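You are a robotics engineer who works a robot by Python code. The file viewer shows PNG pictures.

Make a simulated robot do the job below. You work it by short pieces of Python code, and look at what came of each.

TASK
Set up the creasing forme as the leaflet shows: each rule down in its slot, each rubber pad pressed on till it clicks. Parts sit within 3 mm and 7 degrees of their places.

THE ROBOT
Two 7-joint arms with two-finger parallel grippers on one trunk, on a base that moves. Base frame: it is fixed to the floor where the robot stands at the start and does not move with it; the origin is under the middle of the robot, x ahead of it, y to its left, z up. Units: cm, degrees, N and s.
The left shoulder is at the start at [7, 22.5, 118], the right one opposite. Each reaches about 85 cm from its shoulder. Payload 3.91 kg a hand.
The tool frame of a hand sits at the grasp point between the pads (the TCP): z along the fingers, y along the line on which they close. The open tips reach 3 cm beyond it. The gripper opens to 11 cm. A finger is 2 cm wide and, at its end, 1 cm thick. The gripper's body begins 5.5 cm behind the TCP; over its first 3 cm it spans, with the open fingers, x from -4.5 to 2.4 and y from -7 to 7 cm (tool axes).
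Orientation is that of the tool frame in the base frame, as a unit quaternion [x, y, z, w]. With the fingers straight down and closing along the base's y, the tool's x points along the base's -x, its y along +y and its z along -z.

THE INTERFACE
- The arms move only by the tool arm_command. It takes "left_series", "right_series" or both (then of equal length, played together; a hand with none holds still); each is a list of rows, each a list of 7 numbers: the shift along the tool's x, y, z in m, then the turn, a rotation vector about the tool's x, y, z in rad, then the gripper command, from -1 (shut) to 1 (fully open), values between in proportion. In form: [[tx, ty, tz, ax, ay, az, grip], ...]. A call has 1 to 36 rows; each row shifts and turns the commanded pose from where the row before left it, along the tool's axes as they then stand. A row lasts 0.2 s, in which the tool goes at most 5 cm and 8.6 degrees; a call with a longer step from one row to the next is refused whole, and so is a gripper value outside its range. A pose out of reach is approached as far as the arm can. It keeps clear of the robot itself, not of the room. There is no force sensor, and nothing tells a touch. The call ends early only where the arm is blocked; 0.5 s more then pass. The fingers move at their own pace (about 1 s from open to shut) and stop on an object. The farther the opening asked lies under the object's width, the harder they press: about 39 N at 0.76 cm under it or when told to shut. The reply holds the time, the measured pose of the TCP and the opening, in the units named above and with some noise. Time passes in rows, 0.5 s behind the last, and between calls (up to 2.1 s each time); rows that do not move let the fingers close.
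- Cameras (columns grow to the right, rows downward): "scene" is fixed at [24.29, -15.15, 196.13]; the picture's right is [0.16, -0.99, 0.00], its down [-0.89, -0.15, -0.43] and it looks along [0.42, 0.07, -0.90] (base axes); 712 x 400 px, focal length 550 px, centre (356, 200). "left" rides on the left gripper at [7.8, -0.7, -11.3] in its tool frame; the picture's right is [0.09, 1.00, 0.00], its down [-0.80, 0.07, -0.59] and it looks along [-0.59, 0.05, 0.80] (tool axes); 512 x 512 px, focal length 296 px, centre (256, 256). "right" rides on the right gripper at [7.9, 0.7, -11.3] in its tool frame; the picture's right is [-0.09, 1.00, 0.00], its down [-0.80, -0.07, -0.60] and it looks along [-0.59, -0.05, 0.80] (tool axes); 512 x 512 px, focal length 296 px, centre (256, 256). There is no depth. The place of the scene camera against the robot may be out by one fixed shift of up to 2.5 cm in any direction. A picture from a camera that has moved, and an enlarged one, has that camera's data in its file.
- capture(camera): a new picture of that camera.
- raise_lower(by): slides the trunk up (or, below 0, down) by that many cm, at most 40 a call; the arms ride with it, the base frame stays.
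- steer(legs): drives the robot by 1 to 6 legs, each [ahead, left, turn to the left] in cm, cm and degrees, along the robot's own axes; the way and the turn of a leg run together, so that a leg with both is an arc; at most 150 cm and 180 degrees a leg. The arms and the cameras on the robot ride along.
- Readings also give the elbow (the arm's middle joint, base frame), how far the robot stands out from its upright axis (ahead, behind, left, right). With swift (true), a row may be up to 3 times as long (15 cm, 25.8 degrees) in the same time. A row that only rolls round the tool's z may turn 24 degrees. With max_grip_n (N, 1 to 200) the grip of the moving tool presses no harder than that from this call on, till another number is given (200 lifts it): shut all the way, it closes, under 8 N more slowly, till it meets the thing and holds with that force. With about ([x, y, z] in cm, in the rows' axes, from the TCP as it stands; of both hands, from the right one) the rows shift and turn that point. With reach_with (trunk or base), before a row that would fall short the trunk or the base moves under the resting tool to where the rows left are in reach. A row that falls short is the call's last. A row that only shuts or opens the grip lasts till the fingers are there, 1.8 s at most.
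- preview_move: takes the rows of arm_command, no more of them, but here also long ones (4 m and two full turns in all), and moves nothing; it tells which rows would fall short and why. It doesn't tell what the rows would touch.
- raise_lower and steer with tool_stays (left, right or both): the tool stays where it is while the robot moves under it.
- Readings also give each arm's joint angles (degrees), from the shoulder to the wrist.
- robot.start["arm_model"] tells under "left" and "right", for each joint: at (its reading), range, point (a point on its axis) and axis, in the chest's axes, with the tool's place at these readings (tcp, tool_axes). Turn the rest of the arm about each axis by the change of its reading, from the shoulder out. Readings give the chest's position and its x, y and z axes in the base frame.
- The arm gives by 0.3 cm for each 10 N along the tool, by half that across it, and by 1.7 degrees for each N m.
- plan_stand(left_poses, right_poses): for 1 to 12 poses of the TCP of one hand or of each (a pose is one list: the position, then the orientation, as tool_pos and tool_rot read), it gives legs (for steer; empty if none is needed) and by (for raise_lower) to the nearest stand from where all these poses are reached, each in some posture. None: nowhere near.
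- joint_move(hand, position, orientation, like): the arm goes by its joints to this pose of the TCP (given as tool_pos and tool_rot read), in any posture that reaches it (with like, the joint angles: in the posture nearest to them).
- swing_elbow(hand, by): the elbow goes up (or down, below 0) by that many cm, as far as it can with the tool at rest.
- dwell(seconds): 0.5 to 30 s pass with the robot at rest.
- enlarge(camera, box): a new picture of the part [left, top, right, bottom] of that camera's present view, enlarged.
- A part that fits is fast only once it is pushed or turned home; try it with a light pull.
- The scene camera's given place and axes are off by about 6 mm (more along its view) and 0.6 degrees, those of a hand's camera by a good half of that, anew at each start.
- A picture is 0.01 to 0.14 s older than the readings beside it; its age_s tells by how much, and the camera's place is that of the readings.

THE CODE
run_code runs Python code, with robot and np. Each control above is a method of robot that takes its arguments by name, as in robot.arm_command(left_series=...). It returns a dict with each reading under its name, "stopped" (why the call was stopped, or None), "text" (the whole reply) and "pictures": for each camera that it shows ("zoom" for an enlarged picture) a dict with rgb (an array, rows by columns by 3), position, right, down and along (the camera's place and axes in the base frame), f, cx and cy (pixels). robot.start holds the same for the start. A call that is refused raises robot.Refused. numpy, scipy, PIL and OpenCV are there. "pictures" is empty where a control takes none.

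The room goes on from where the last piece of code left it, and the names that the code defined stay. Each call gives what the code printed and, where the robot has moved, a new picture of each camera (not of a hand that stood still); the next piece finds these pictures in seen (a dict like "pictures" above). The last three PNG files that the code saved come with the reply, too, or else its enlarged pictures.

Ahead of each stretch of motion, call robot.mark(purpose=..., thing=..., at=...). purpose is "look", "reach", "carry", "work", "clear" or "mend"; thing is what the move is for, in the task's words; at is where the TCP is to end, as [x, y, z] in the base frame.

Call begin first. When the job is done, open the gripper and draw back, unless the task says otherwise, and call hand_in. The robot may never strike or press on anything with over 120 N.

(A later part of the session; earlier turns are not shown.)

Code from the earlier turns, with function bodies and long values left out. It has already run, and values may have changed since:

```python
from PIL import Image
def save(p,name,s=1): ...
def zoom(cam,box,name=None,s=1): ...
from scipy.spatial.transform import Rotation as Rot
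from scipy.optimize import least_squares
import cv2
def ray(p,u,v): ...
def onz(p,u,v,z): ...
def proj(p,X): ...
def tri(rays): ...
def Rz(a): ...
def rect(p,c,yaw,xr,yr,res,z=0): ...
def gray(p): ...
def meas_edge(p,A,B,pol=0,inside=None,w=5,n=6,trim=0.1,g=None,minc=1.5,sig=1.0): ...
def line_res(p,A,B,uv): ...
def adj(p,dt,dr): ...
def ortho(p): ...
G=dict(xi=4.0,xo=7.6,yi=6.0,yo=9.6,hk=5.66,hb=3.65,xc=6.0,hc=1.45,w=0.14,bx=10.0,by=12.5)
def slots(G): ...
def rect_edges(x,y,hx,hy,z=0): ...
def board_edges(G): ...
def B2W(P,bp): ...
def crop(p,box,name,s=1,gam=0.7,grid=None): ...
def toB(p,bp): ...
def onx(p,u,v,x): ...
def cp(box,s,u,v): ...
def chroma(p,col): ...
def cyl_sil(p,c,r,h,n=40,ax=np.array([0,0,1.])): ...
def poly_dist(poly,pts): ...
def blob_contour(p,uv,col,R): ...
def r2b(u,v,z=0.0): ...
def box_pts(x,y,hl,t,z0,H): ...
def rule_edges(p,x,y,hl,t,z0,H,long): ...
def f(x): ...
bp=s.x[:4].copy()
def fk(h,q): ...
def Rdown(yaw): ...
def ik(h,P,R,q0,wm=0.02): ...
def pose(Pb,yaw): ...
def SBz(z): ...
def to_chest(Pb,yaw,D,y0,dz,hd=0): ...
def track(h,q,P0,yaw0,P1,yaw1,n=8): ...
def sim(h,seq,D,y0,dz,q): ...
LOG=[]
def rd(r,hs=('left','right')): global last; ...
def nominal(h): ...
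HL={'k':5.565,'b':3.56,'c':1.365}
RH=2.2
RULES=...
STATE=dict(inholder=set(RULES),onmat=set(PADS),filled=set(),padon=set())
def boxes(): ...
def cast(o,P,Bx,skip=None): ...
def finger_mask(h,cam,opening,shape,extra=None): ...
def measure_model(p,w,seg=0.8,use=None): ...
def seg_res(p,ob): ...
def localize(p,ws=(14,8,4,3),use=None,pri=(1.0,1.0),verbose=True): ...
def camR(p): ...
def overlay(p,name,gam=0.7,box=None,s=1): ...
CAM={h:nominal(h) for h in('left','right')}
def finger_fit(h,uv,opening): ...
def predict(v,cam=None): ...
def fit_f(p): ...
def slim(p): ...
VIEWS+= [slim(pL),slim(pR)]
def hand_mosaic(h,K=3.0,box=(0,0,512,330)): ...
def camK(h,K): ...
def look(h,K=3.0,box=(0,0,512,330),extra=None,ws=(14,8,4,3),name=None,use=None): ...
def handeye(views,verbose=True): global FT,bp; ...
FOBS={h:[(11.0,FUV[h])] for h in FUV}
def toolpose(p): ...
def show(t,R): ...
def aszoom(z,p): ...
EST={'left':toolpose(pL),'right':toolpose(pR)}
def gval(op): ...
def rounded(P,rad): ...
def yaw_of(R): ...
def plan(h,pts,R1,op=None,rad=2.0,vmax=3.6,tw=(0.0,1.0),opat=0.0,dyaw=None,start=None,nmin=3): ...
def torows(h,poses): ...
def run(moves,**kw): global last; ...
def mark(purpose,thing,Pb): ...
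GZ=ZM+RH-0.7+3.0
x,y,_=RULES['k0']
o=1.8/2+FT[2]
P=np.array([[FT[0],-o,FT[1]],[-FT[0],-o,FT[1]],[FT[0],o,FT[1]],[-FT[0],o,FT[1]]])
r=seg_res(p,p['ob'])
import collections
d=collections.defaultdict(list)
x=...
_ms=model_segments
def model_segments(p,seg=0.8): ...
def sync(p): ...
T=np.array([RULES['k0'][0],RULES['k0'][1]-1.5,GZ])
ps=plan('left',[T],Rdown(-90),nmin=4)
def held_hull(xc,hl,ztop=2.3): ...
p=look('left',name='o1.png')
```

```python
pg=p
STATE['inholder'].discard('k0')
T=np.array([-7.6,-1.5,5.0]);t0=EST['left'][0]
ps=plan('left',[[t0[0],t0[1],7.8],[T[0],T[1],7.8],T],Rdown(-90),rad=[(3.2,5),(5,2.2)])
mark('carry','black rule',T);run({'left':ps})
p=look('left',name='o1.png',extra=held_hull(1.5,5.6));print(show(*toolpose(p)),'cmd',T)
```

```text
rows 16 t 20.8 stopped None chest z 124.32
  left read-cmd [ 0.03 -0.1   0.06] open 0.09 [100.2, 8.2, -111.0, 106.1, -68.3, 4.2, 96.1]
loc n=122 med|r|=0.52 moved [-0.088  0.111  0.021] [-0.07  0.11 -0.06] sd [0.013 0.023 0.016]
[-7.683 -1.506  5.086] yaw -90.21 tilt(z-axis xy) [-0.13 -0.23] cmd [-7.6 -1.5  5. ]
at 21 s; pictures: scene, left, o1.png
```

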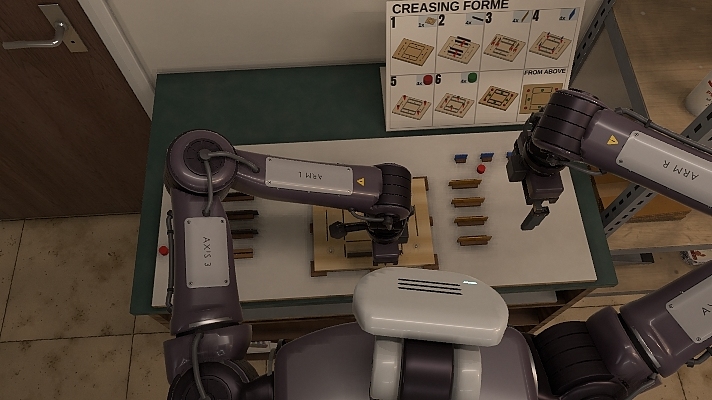

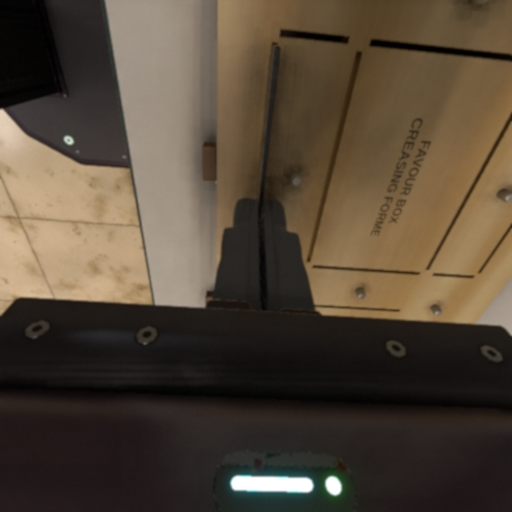

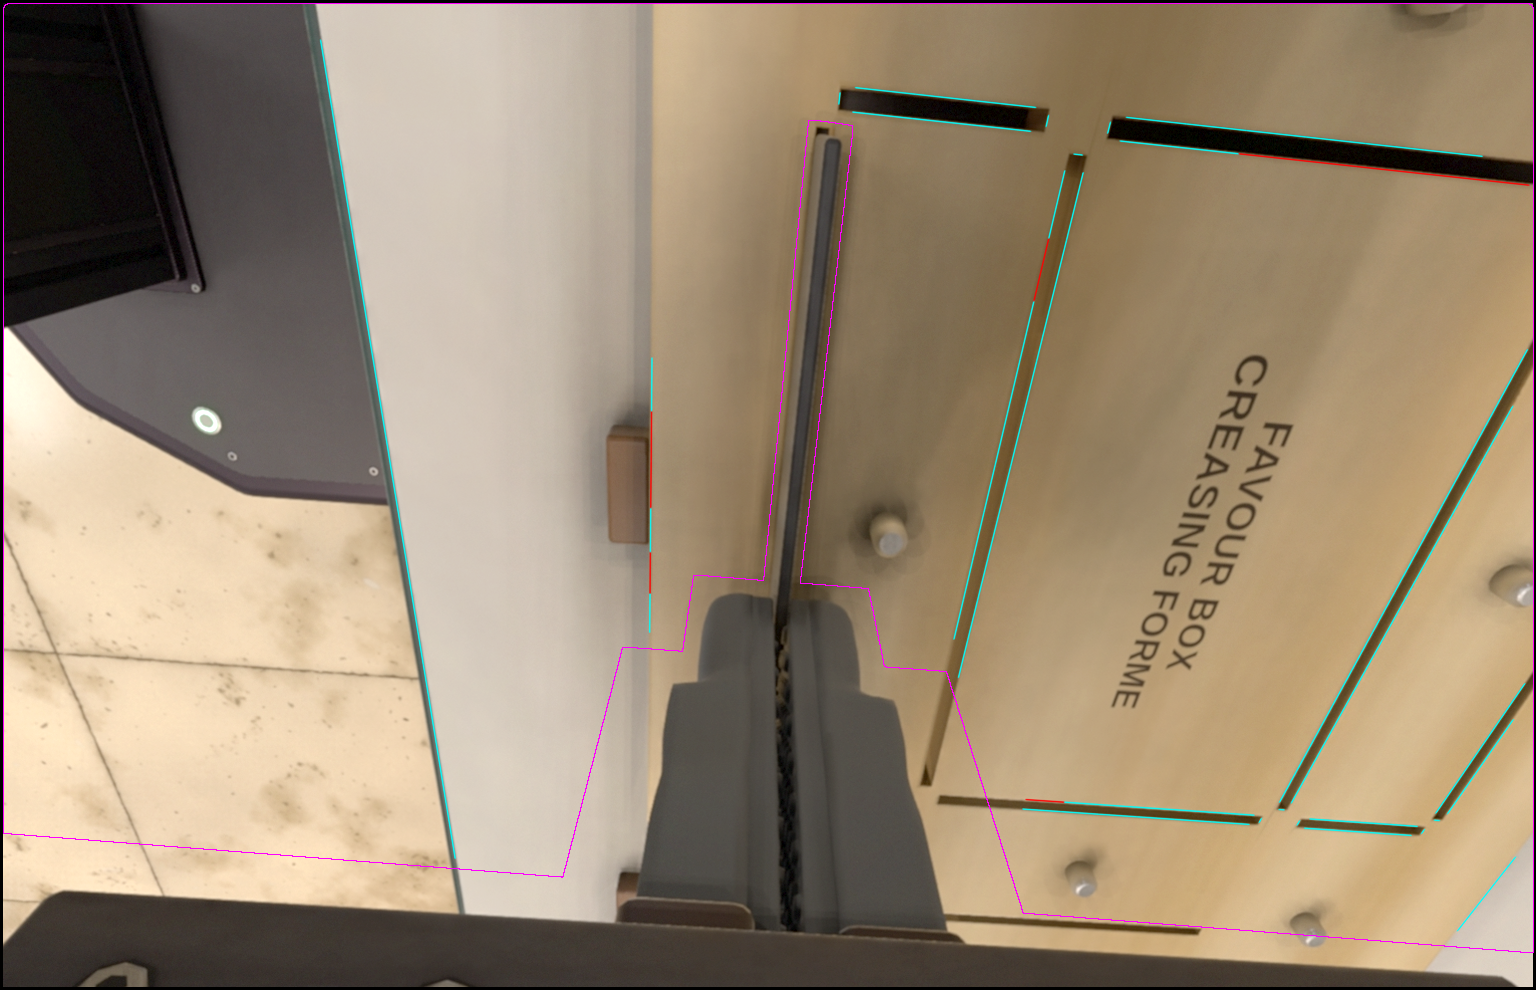

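```python
def fitG(views,keys):
    def f(x):
        g=dict(G);g.update(zip(keys,x[:len(keys)]));E=board_edges(g);r=[]
        for i,v in enumerate(views):
            q=adj(v,x[len(keys)+6*i:len(keys)+6*i+3],x[len(keys)+6*i+3:len(keys)+6*i+6]);ob=[]
            for o_ in v['ob']:
                if '.' in o_[0] and o_[0][0]!='B':
                    a,b=o_[0].split('.');e=E[(a,int(b))];ob.append((o_[0],e[0],e[1],o_[3],o_[4]))
                else: ob.append(o_)
            r.append(seg_res(q,ob)*np.array([o_[4] for o_ in ob]))
        return np.concatenate(r)
    s=least_squares(f,np.r_[[G[k] for k in keys],np.zeros(6*len(views))],loss='cauchy',f_scale=.5,x_scale=np.r_[np.ones(len(keys)),[1,1,1,.03,.03,.03]*len(views)])
    print(dict(zip(keys,s.x.round(4).tolist())),np.median(np.abs(s.fun)).round(3),s.x[len(keys):].round(3));return s
s=fitG([p],['w','hk','hb','hc'])
ze=zoom('left',[235,15,320,100]);crop(ze,(0,0,512,512),'c1.png',2,0.7)
zm=zoom('left',[220,140,305,225]);crop(zm,(0,0,512,512),'c2.png',2,0.7)
q=aszoom(ze,p);print('slot end corners',(proj(q,[[-7.6-.135,5.66,0],[-7.6+.135,5.66,0]])*2).round(1))
c=aszoom(ze,CAM['left']);print('rule corners',(proj(c,[[7.07,-.1,2.3],[7.07,.1,2.3],[7.07,-.1,4.5],[7.07,.1,4.5]])*2).round(1))
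```

```text
{'w': 0.1276, 'hk': 5.6544, 'hb': 3.6483, 'hc': 1.4535} 0.302 [-0.021 -0.013 -0.021  0.001 -0.002 -0.   ]
slot end corners [[448.6 327.5]
 [525.6 335.7]]
rule corners [[477.5 383.1]
 [546.5 390.7]
 [442.3 370. ]
 [501.1 376.5]]
at 21 s; pictures: c1.png, c2.png
```

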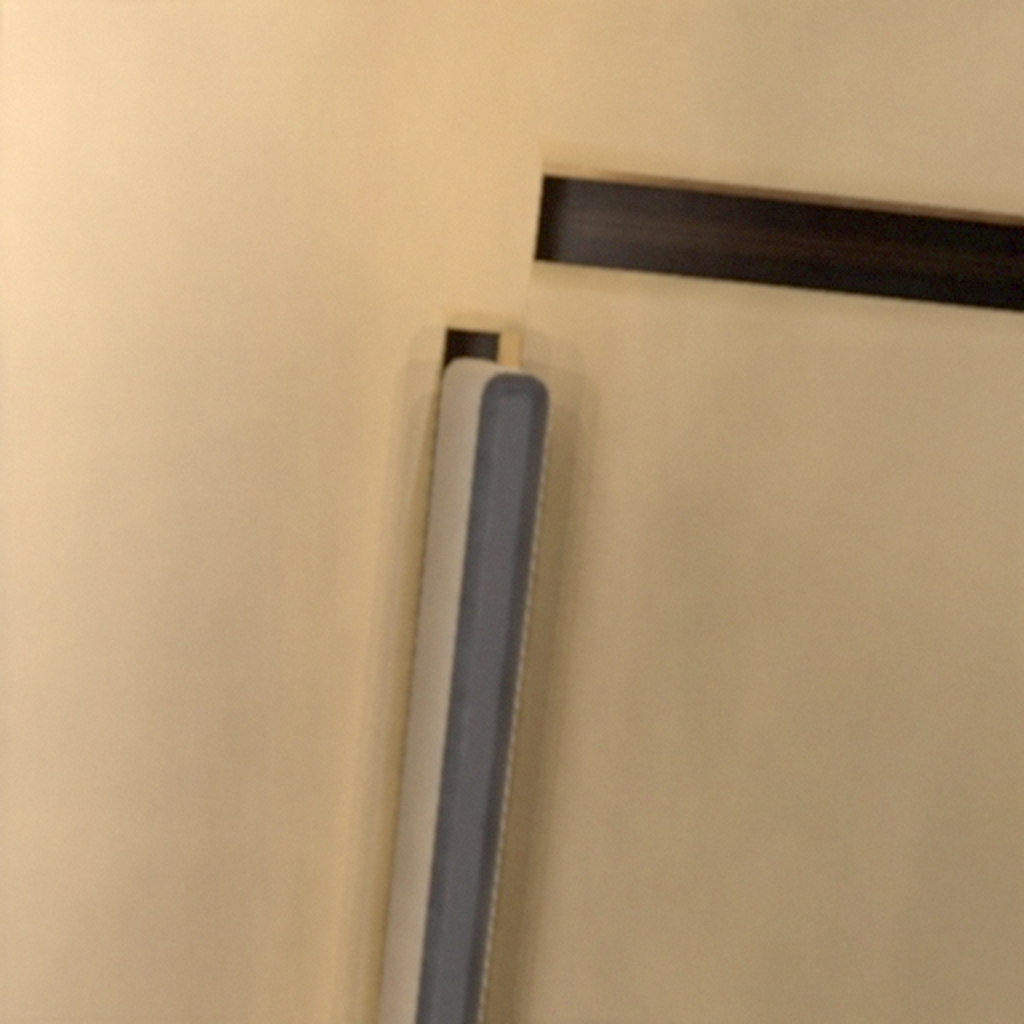

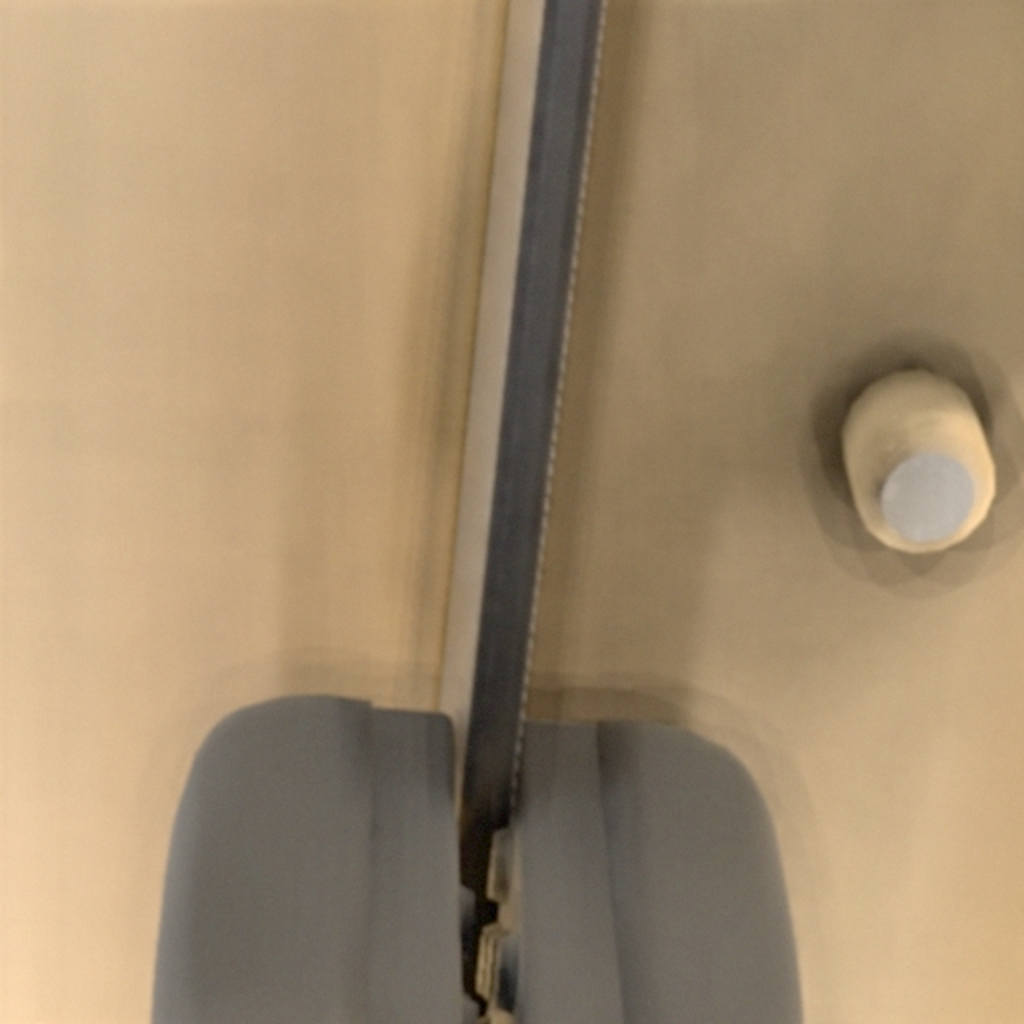

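```python
G.update(w=0.13,hk=5.655,hb=3.655,hc=1.455);HL.update(k=5.6,b=3.6,c=1.4)
def zoom_at(h,P,K=6):
    uv=proj(camK(h,1),P);s=512/K/2;b=[int(round(np.clip(uv[0]-s,0,512-2*s))),int(round(np.clip(uv[1]-s,0,512-2*s)))];b+= [b[0]+int(2*s),b[1]+int(2*s)]
    z=zoom(h,b);return aszoom(z,CAM[h])
def rule_geo(q,hl,zt):
    # q: lateral offset at x=0, yaw (rad), x of the near end
    d=np.array([np.cos(q[1]),np.sin(q[1]),0]);n=np.array([-d[1],d[0],0]);o=np.array([0,q[0],zt]);return o,d,n
def inhand(h,xc,hl,zt=2.3,chan=lambda a:a[...,0],pol=-1,name=None):
    xe=xc+hl;zs=[zoom_at(h,[xe-1.1,0,zt])]
    if xe>3.5: zs.append(zoom_at(h,[2.2,0,zt]))
    q=np.array([0,0,xe,0.1])
    for w in(9,5,4):
        ob=[]
        for z in zs:
            g=chan(z['rgb'].astype(np.float32));o,d,n=rule_geo(q,hl,zt)
            for s in(-1,1):
                for a in np.arange(1.3,q[2]-0.35,0.25):
                    m=meas_edge(z,o+d*a+n*s*q[3],o+d*(a+.25)+n*s*q[3],pol,-n*s,w=w,n=1,trim=0,g=g,minc=0.8,sig=1.2)
                    if m: ob.append((z,s,m[0][0]))
            m=meas_edge(z,o+d*q[2]-n*.04,o+d*q[2]+n*.04,pol,-d,w=w*3,n=1,trim=0,g=g,minc=0.8,sig=1.2)
            if m: ob.append((z,0,m[0][0]))
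        def f(q):
            o,d,n=rule_geo(q,hl,zt)
            return np.array([line_res(z,o+n*s*q[3],o+d+n*s*q[3],uv)[0] if s else line_res(z,o+d*q[2],o+d*q[2]+n,uv)[0] for z,s,uv in ob]+[(q[2]-xe)*.01])
        s_=least_squares(f,q,loss='soft_l1',f_scale=.5,x_scale=[1,.1,1,1]);q=s_.x
    print('in hand: y %.3f yaw %.2f end %.3f half-thick %.3f n=%d med %.2f'%(q[0],np.degrees(q[1]),q[2],q[3],len(ob),np.median(np.abs(s_.fun))))
    if name:
        ims=[]
        for z in zs:
            a=z['rgb'].astype(float);a=(255*(a/a.max())**.7).astype(np.uint8);a=cv2.resize(a,None,fx=1.5,fy=1.5,interpolation=cv2.INTER_CUBIC)
            for zz,s,uv in ob:
                if zz is z: cv2.circle(a,tuple((uv*1.5).astype(int)),1,(255,0,0),-1)
            ims.append(a)
        Image.fromarray(np.hstack(ims)).save(name)
    o,d,n=rule_geo(q,hl,zt);return dict(c=o+d*(q[2]-hl)+[0,0,RH],d=d,n=n,hl=hl,q=q)
def rule_err(p,H,slot):
    t,R=toolpose(p);s=slots(G)[slot];c=t+R@H['c'];d=R@H['d'];ax=np.array([0,1.,0]) if s[3]>s[2] else np.array([1.,0,0]);ax=ax*np.sign(ax@d)
    yaw=np.degrees(np.arctan2(np.cross(ax,d)[2],ax@d));e=c-[s[0],s[1],0];nn=np.cross([0,0,1],ax)
    print('rule bottom vs slot: across %.3f along %.3f z %.3f yaw %.2f  ends across %.3f %.3f pitch %.2f'%(e@nn,e@ax,e[2],yaw,(e+d*H['hl'])@nn,(e-d*H['hl'])@nn,np.degrees(d[2])))
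    return e,yaw,ax
def rule_target(H,slot,yawnom,z):
    s=slots(G)[slot];R=Rdown(yawnom);d=R@H['d'];a=np.degrees(np.arctan2(np.cross(R[:,0],d)[2],R[:,0]@d));R=Rz(-a)@R
    return np.array([s[0],s[1],z])-R@H['c'],R
use=lambda nm:nm[0]!='B'
p=localize(p,ws=(4,3),use=use);VIEWS[-1]=slim(p)
H=inhand('left',1.5,5.6,name='c1.png');rule_err(p,H,'k0');print(show(*toolpose(p)));print(show(*rule_target(H,'k0',-90,0.5)))
```

```text
loc n=113 med|r|=0.40 moved [-0.01  -0.02   0.001] [ 0.06 -0.04 -0.  ] sd [0.015 0.017 0.015]
in hand: y 0.003 yaw 0.07 end 7.101 half-thick 0.096 n=38 med 0.14
rule bottom vs slot: across 0.085 along -0.027 z 0.576 yaw -0.28  ends across 0.058 0.112 pitch -0.17
[-7.687 -1.515  5.08 ] yaw -90.21 tilt(z-axis xy) [-0.09 -0.17]
[-7.603 -1.501  5.   ] yaw -89.93 tilt(z-axis xy) [0. 0.]
at 21 s; pictures: c1.png
```

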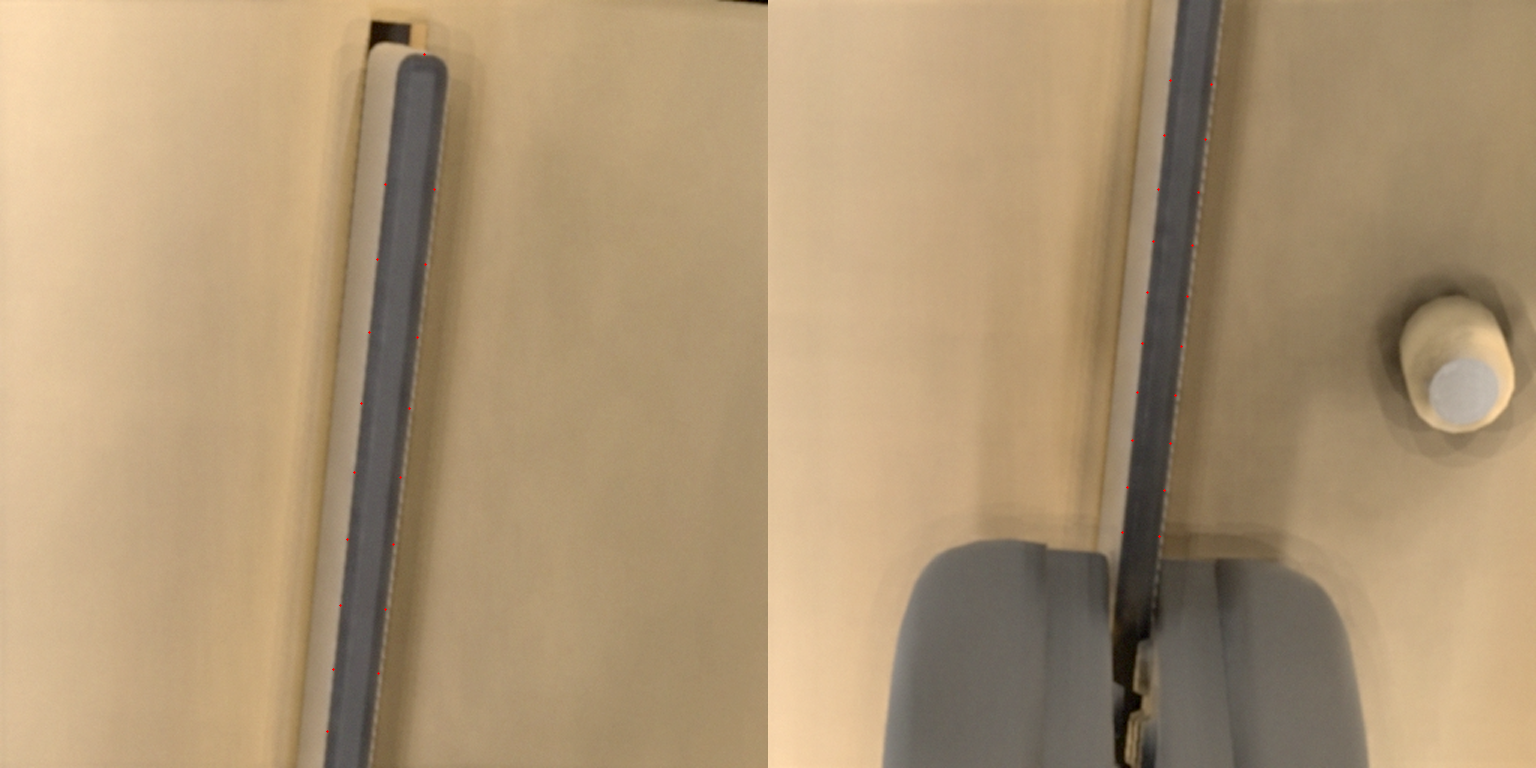

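```python
sync(p)
T,R=rule_target(H,'k0',-90,0.15)
mark('carry','black rule',T);run({'left':plan('left',[T],R,nmin=2)})
p=look('left',name='o1.png',extra=held_hull(1.5,5.6),use=use);print(show(*toolpose(p)),'cmd',show(T,R));rule_err(p,H,'k0');
```

```text
at [-7.687 -1.515  5.08 ] yaw -90.21 tilt(z-axis xy) [-0.09 -0.17]
rows 2 t 21.5 stopped None chest z 124.32
  left read-cmd [ 0.25 -0.08 -0.1 ] open 0.09 [99.7, 7.9, -111.3, 105.4, -68.1, 3.9, 96.2]
loc n=109 med|r|=0.39 moved [-0.184 -0.002  0.124] [-0.04  0.03  0.06] sd [0.015 0.018 0.015]
[-7.53  -1.59   4.677] yaw -89.68 tilt(z-axis xy) [-0.12 -0.11] cmd [-7.603 -1.501  4.65 ] yaw -89.93 tilt(z-axis xy) [0. 0.]
rule bottom vs slot: across -0.057 along -0.098 z 0.174 yaw 0.25  ends across -0.032 -0.082 pitch -0.11
at 22 s; pictures: scene, left, o1.png
```

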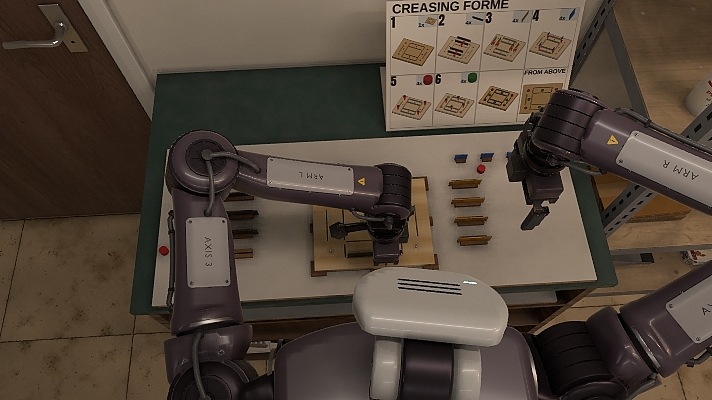

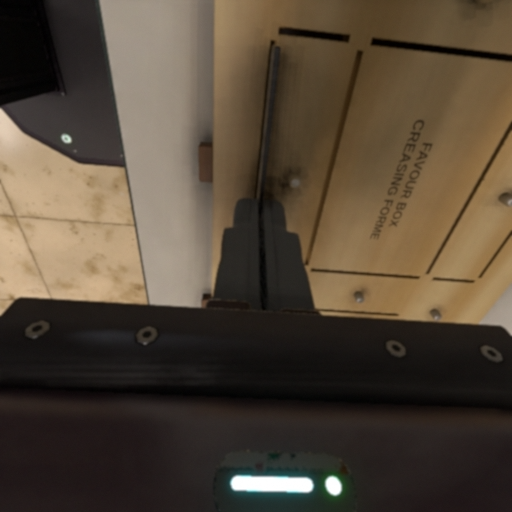

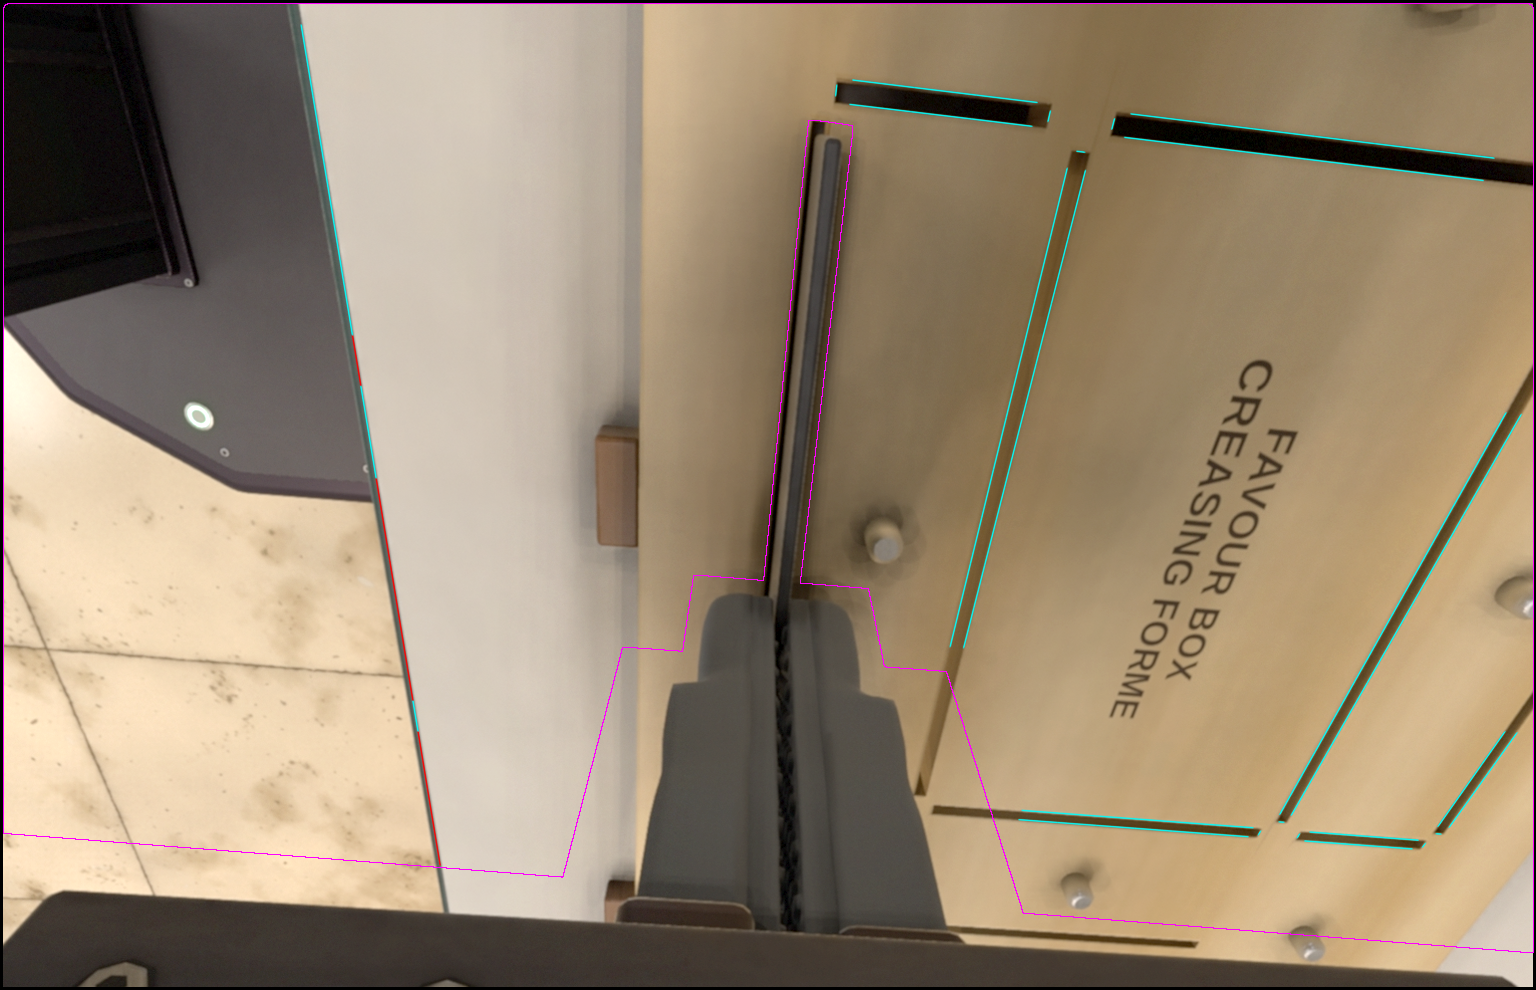

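```python
pa=p
def qlook(h,**k): return look(h,K=2.0,box=(0,0,512,256),ws=(8,4,3),use=use,**k)
p=look('left',extra=held_hull(1.5,5.6),use=use);print(show(*toolpose(p)))
last=robot.dwell(seconds=0.5);print(last['time_s'],last['left_joint angles'],last['chest position'])
p=look('left',extra=held_hull(1.5,5.6),use=use);print(show(*toolpose(p)));rule_err(p,H,'k0')
for L in LOG[-4:]: print(L['time_s'],L['left_joint angles'],L['chest position'],L['chest axes'],L['trunk travel left (down, up)'],L['robot x, y, heading'])
```

```text
loc n=109 med|r|=0.40 moved [-0.185 -0.002  0.123] [-0.04  0.03  0.06] sd [0.015 0.018 0.015]
[-7.53  -1.59   4.676] yaw -89.68 tilt(z-axis xy) [-0.12 -0.12]
22.0 [99.7, 7.9, -111.3, 105.4, -68.1, 3.9, 96.2] [28.28, -19.26, 124.32]
loc n=109 med|r|=0.40 moved [-0.173  0.002  0.116] [-0.03  0.04  0.02] sd [0.015 0.018 0.016]
[-7.569 -1.595  4.666] yaw -89.72 tilt(z-axis xy) [-0.13 -0.1 ]
rule bottom vs slot: across -0.018 along -0.102 z 0.164 yaw 0.21  ends across 0.003 -0.038 pitch -0.10
14.7 [111.4, 61.7, -127.6, 118.4, -68.8, -0.2, 53.1] [28.28, -18.98, 123.88] [[0.9728, 0.2316, -0.0034], [-0.2316, 0.9728, -0.0002], [0.0032, 0.0009, 1.0]] [-73.6, 20.4] [27.76, -19.2, 13.3]
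16.6 [104.1, 61.8, -123.1, 116.3, -68.5, -3.3, 51.6] [28.28, -19.04, 124.42] [[0.9728, 0.2316, -0.0035], [-0.2316, 0.9728, -0.0002], [0.0034, 0.001, 1.0]] [-73.6, 20.4] [27.76, -19.2, 13.3]
20.8 [100.2, 8.2, -111.0, 106.1, -68.3, 4.2, 96.1] [28.28, -19.26, 124.32] [[0.9728, 0.2316, -0.0037], [-0.2316, 0.9728, 0.0014], [0.004, -0.0005, 1.0]] [-73.6, 20.4] [27.76, -19.2, 13.3]
21.5 [99.7, 7.9, -111.3, 105.4, -68.1, 3.9, 96.2] [28.29, -19.25, 124.32] [[0.9728, 0.2316, -0.0038], [-0.2316, 0.9728, 0.0014], [0.004, -0.0004, 1.0]] [-73.6, 20.4] [27.76, -19.2, 13.3]
at 22 s; pictures: scene, 154_zoom.png, 155_zoom.png, 156_zoom.png
```

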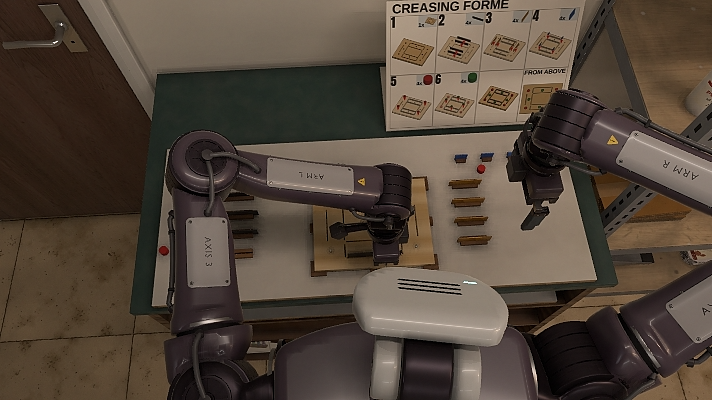

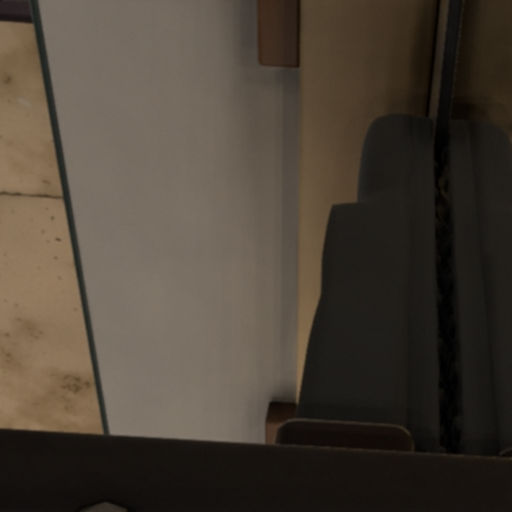

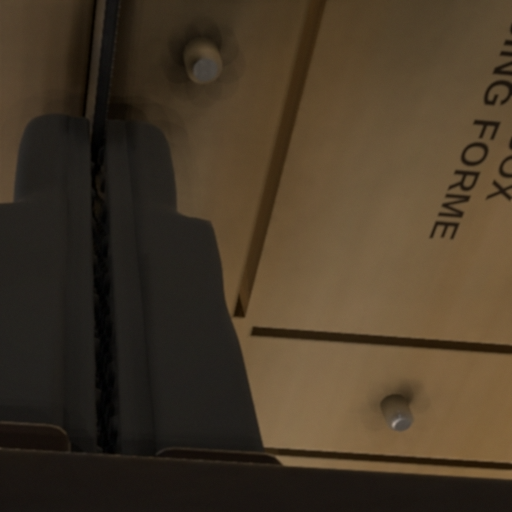

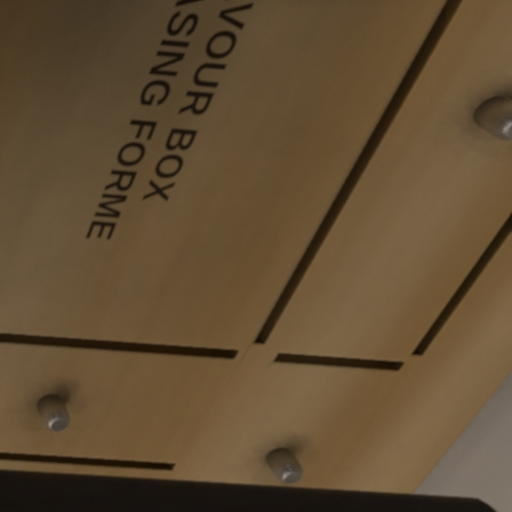

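```python
last=robot.dwell(seconds=0.5);print(last['time_s'],last['left_joint angles'],last['chest position'])
p=look('left',extra=held_hull(1.5,5.6),use=use);print(show(*toolpose(p)));rule_err(p,H,'k0')
overlay(p,'o1.png',box=(700,60,1100,330),s=3)
```

```text
22.5 [99.7, 7.9, -111.3, 105.4, -68.1, 3.9, 96.2] [28.28, -19.26, 124.32]
loc n=109 med|r|=0.39 moved [-0.174  0.002  0.116] [-0.03  0.05  0.02] sd [0.015 0.018 0.016]
[-7.571 -1.594  4.667] yaw -89.72 tilt(z-axis xy) [-0.14 -0.1 ]
rule bottom vs slot: across -0.015 along -0.101 z 0.164 yaw 0.21  ends across 0.005 -0.035 pitch -0.10
at 23 s; pictures: scene, o1.png
```

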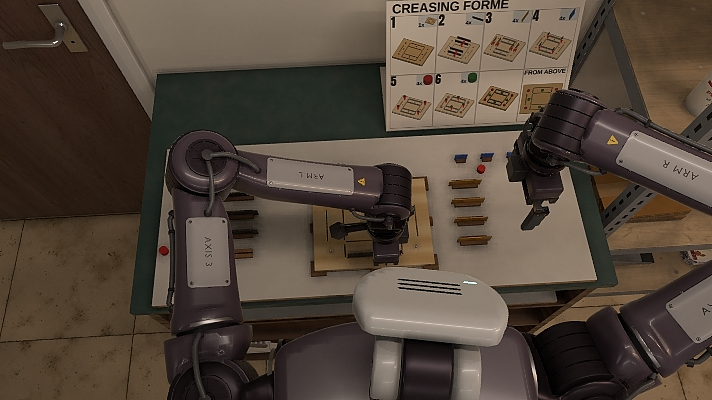

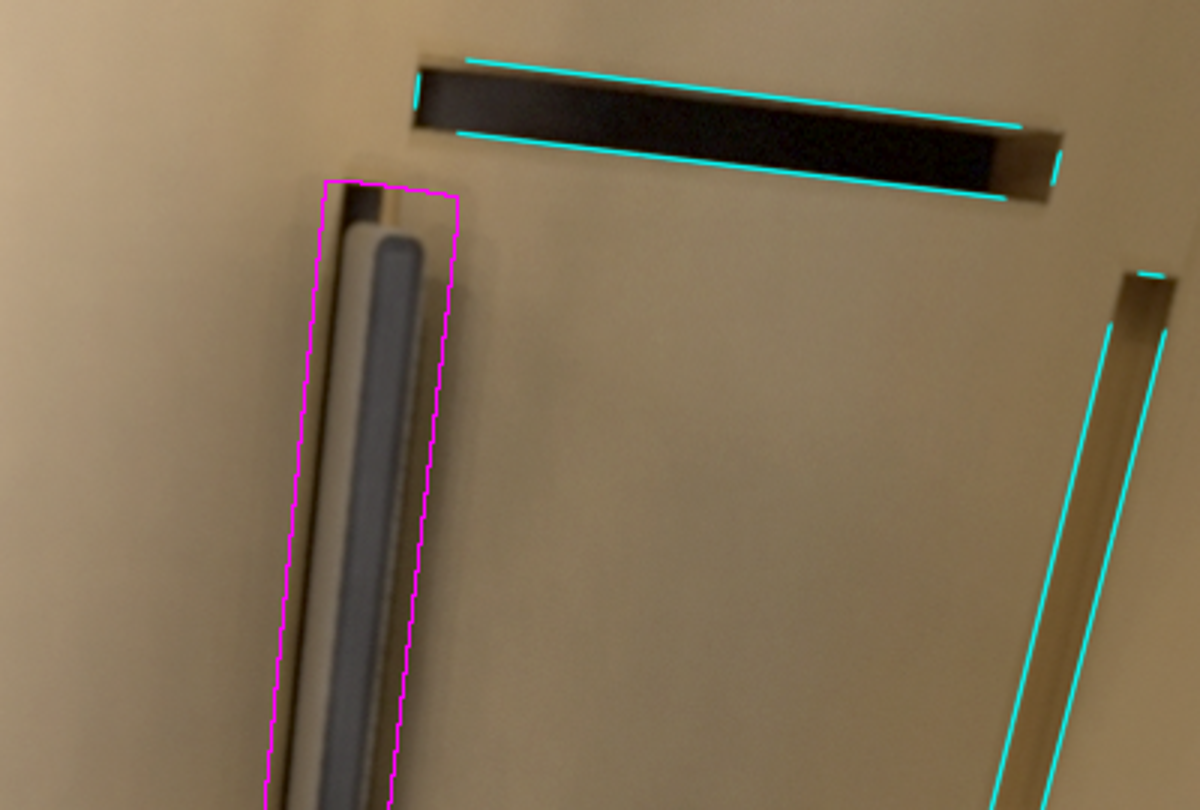

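```python
sync(p)
T,R=rule_target(H,'k0',-90,0.08)
def rest(ps,n=3): return ps+[ps[-1]]*n
mark('carry','black rule',T);run({'left':rest(plan('left',[T],R,nmin=2))})
p=look('left',extra=held_hull(1.5,5.6),use=use);print(show(*toolpose(p)),'cmd',show(T,R));rule_err(p,H,'k0')
overlay(p,'o1.png',box=(700,60,1100,330),s=3)
```

```text
at [-7.571 -1.594  4.667] yaw -89.72 tilt(z-axis xy) [-0.14 -0.1 ]
rows 5 t 23.6 stopped None chest z 124.32
  left read-cmd [ 0.15  0.12 -0.07] open 0.09 [99.7, 7.5, -111.5, 105.7, -68.5, 3.3, 96.7]
loc n=108 med|r|=0.36 moved [-0.214 -0.101  0.044] [-0.05  0.03  0.1 ] sd [0.014 0.018 0.016]
[-7.663 -1.49   4.557] yaw -89.73 tilt(z-axis xy) [0.35 0.4 ] cmd [-7.603 -1.501  4.58 ] yaw -89.93 tilt(z-axis xy) [0. 0.]
rule bottom vs slot: across 0.039 along 0.042 z 0.068 yaw 0.20  ends across 0.059 0.019 pitch 0.40
at 24 s; pictures: scene, o1.png
```

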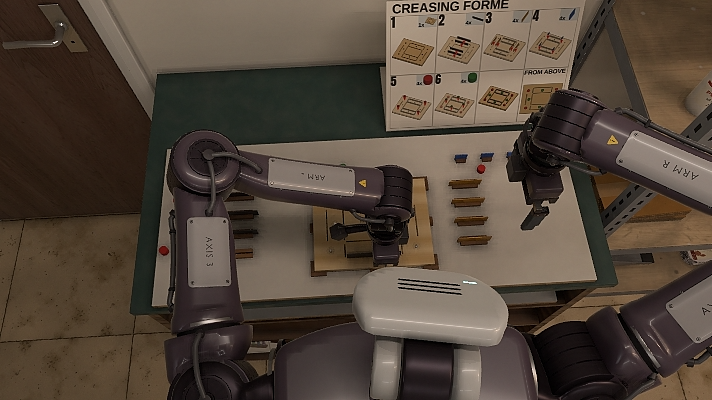

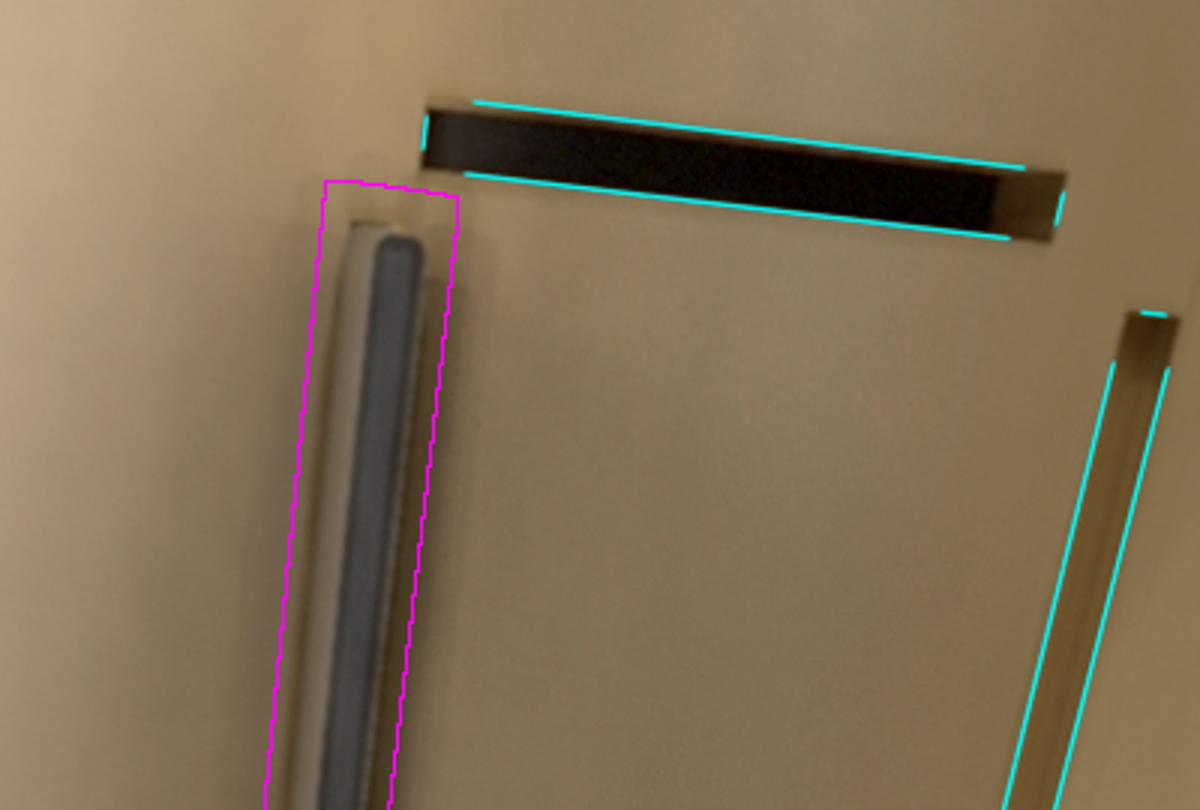

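```python
def fkB(L,h):
    t,R,_=fk(h,L[h+'_joint angles']);A=np.array(L['chest axes']).T;return Rz(-bp[3])@(A@t+L['chest position']-bp[:3]),Rz(-bp[3])@A@R
for L in LOG[-5:]:
    print(L['time_s'],'fk',show(*fkB(L,'left')),L['left_joint angles'])
    print('     read',show(Rz(-bp[3])@(np.array(L['left_tool_pos'])-bp[:3]),Rz(-bp[3])@Rot.from_quat(L['left_tool_rot']).as_matrix()))
for v in VIEWS[4:]: print(v['t'],show(*toolpose(v)),'| cam-read',show(Rz(-bp[3])@(v['tool2']-bp[:3]),Rz(-bp[3])@v['R2']))
def jac(h,q):
    t,R,_=fk(h,q);J=[]
    for i in range(7):
        q2=np.array(q,float);q2[i]+=0.1;t2,R2,_=fk(h,q2);J.append(np.r_[t2-t,np.degrees(Rot.from_matrix(R2@R.T).as_rotvec())]*10)
    return np.array(J).T
print(jac('left',LOG[-1]['left_joint angles']).round(2))
```

```text
14.7 fk [-5.411 28.682  4.684] yaw -89.75 tilt(z-axis xy) [ 0.44 -0.  ] [111.4, 61.7, -127.6, 118.4, -68.8, -0.2, 53.1]
     read [-5.122 28.586  4.617] yaw -89.90 tilt(z-axis xy) [0.34 0.13]
16.6 fk [-5.349 28.542  3.126] yaw -89.83 tilt(z-axis xy) [0.31 0.08] [104.1, 61.8, -123.1, 116.3, -68.5, -3.3, 51.6]
     read [-5.014 28.613  2.977] yaw -89.90 tilt(z-axis xy) [0.34 0.13]
20.8 fk [-7.982 -1.506  5.161] yaw -90.20 tilt(z-axis xy) [ 0.18 -0.23] [100.2, 8.2, -111.0, 106.1, -68.3, 4.2, 96.1]
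     read [-7.568 -1.603  5.057] yaw -90.15 tilt(z-axis xy) [-0.02 -0.16]
21.5 fk [-7.828 -1.583  4.765] yaw -89.71 tilt(z-axis xy) [ 0.16 -0.2 ] [99.7, 7.9, -111.3, 105.4, -68.1, 3.9, 96.2]
     read [-7.348 -1.581  4.547] yaw -89.74 tilt(z-axis xy) [-0.09 -0.07]
23.6 fk [-7.988 -1.442  4.625] yaw -89.82 tilt(z-axis xy) [0.66 0.42] [99.7, 7.5, -111.5, 105.7, -68.5, 3.3, 96.7]
     read [-7.456 -1.382  4.507] yaw -89.83 tilt(z-axis xy) [0.38 0.45]
14.7 [-5.149 28.598  4.658] yaw -89.93 tilt(z-axis xy) [0.05 0.01] | cam-read [-5.093 28.705  4.639] yaw -89.89 tilt(z-axis xy) [0.31 0.02]
16.6 [-5.036 28.483  3.05 ] yaw -89.91 tilt(z-axis xy) [-0.15  0.  ] | cam-read [-5.104 28.584  2.974] yaw -89.88 tilt(z-axis xy) [0.19 0.04]
20.8 [-7.687 -1.515  5.08 ] yaw -90.21 tilt(z-axis xy) [-0.09 -0.17] | cam-read [-7.59  -1.411  5.102] yaw -90.24 tilt(z-axis xy) [-0.08 -0.33]
21.5 [-7.53  -1.59   4.677] yaw -89.68 tilt(z-axis xy) [-0.12 -0.11] | cam-read [-7.426 -1.528  4.657] yaw -89.79 tilt(z-axis xy) [ 0.01 -0.29]
21.5 [-7.53  -1.59   4.676] yaw -89.68 tilt(z-axis xy) [-0.12 -0.12] | cam-read [-7.426 -1.528  4.657] yaw -89.79 tilt(z-axis xy) [ 0.01 -0.29]
22.0 [-7.569 -1.595  4.666] yaw -89.72 tilt(z-axis xy) [-0.13 -0.1 ] | cam-read [-7.467 -1.531  4.646] yaw -89.83 tilt(z-axis xy) [-0.01 -0.29]
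22.5 [-7.571 -1.594  4.667] yaw -89.72 tilt(z-axis xy) [-0.14 -0.1 ] | cam-read [-7.469 -1.53   4.656] yaw -89.83 tilt(z-axis xy) [-0.01 -0.28]
23.6 [-7.663 -1.49   4.557] yaw -89.73 tilt(z-axis xy) [0.35 0.4 ] | cam-read [-7.532 -1.414  4.459] yaw -89.86 tilt(z-axis xy) [0.33 0.16]
[[ 0.57  0.42  0.   -0.66 -0.06 -0.33  0.  ]
 [ 0.    0.42 -0.64  0.07 -0.46  0.04 -0.  ]
 [ 0.52  0.07  0.48 -0.05 -0.   -0.   -0.  ]
 [ 0.   -0.17 -0.98  0.11 -0.99  0.12 -0.02]
 [-1.    0.   -0.13  0.36  0.12  0.99 -0.01]
 [ 0.    0.99 -0.17 -0.93 -0.07  0.01  1.  ]]
at 24 s; pictures: none, as the robot has not moved
```

```python
t,R=toolpose(p);e,yw,ax=rule_err(p,H,'k0');EST['left']=(t,R)
R1=Rz(-yw)@R;c=t+R@H['c']
tg=lambda z:np.array([-7.6,0,z])-R1@H['c']
ps=[(tg(0.04),R1,0.),(tg(-0.04),R1,0.),(tg(-0.13),R1,0.),(tg(-0.22),R1,0.)]
mark('work','black rule',ps[-1][0]);run({'left':rest(ps,1)})
p=look('left',extra=held_hull(1.5,5.6),use=use);print(show(*toolpose(p)),'cmd',show(*EST['left']));H2=inhand('left',1.5,5.6);rule_err(p,H2,'k0')
overlay(p,'o1.png',box=(700,60,1100,330),s=3)
```

```text
rule bottom vs slot: across 0.039 along 0.042 z 0.068 yaw 0.20  ends across 0.059 0.019 pitch 0.40
rows 5 t 24.8 stopped None chest z 124.32
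  left read-cmd [ 0.14  0.05 -0.01] open 0.09 [99.5, 7.3, -111.7, 105.2, -68.3, 3.3, 96.1]
loc n=107 med|r|=0.35 moved [-0.123 -0.057  0.069] [-0.   0.1  0.1] sd [0.014 0.019 0.016]
[-7.619 -1.543  4.325] yaw -90.21 tilt(z-axis xy) [0.28 0.44] cmd [-7.63  -1.532  4.269] yaw -89.93 tilt(z-axis xy) [0.35 0.4 ]
in hand: y 0.001 yaw 0.04 end 7.100 half-thick 0.095 n=38 med 0.14
rule bottom vs slot: across -0.011 along -0.008 z -0.163 yaw -0.25  ends across -0.035 0.014 pitch 0.44
at 25 s; pictures: scene, o1.png
```

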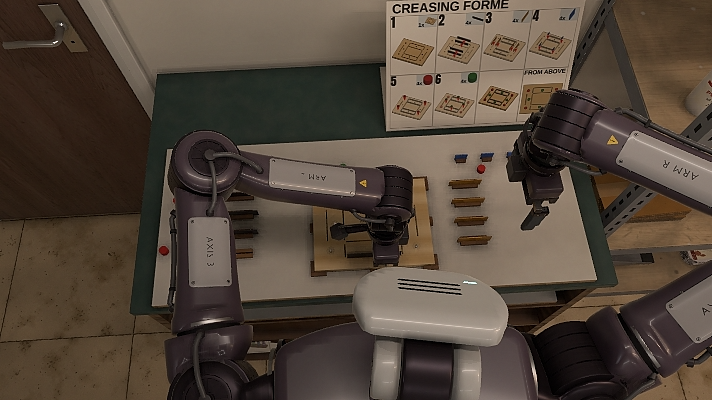

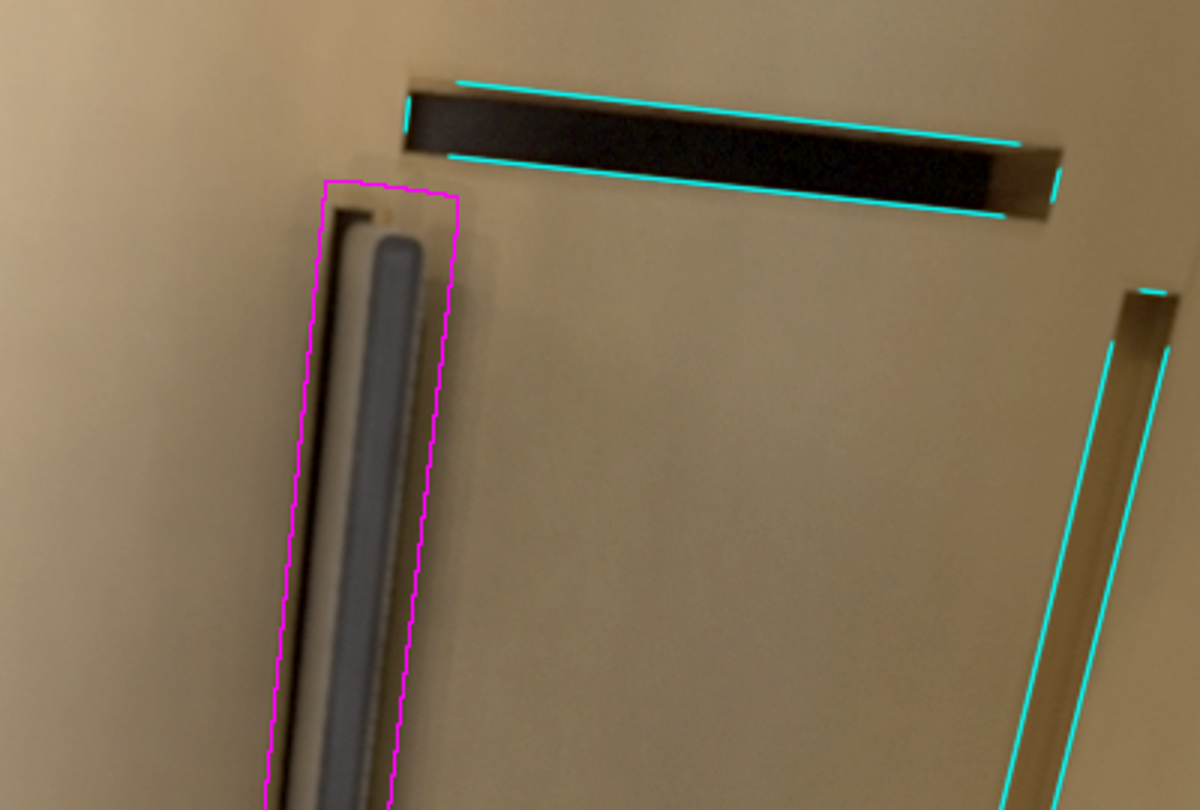

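```python
R1=Rz(0.1)@Rot.from_rotvec(np.radians([-0.3,0.2,0])).as_matrix()@EST['left'][1];print(show(EST['left'][0],R1))
c=EST['left'][0]+EST['left'][1]@H['c'];T=np.r_[c[:2],-1.38]-R1@H['c']
mark('work','black rule',T);run({'left':rest(plan('left',[T],R1,nmin=5),1)})
p=look('left',extra=held_hull(1.5,5.6),use=use);print(show(*toolpose(p)),'cmd',show(*EST['left']));H2=inhand('left',1.5,5.6);rule_err(p,H2,'k0')
overlay(p,'o1.png')
```

```text
[-7.63  -1.532  4.269] yaw -89.83 tilt(z-axis xy) [0.15 0.1 ]
rows 6 t 26.0 stopped None chest z 124.33
  left read-cmd [-0.01  0.1   0.1 ] open 0.09 [98.3, 7.5, -112.6, 104.7, -67.2, 2.1, 95.3]
loc n=98 med|r|=0.40 moved [-0.011 -0.045  0.111] [-0.04 -0.05 -0.02] sd [0.013 0.02  0.015]
[-7.63  -1.457  3.334] yaw -90.17 tilt(z-axis xy) [0.23 0.11] cmd [-7.611 -1.509  3.117] yaw -89.83 tilt(z-axis xy) [0.15 0.1 ]
in hand: y 0.001 yaw 0.05 end 7.101 half-thick 0.094 n=38 med 0.17
rule bottom vs slot: across 0.005 along 0.051 z -1.163 yaw -0.22  ends across -0.016 0.026 pitch 0.11
at 26 s; pictures: scene, left, o1.png
```

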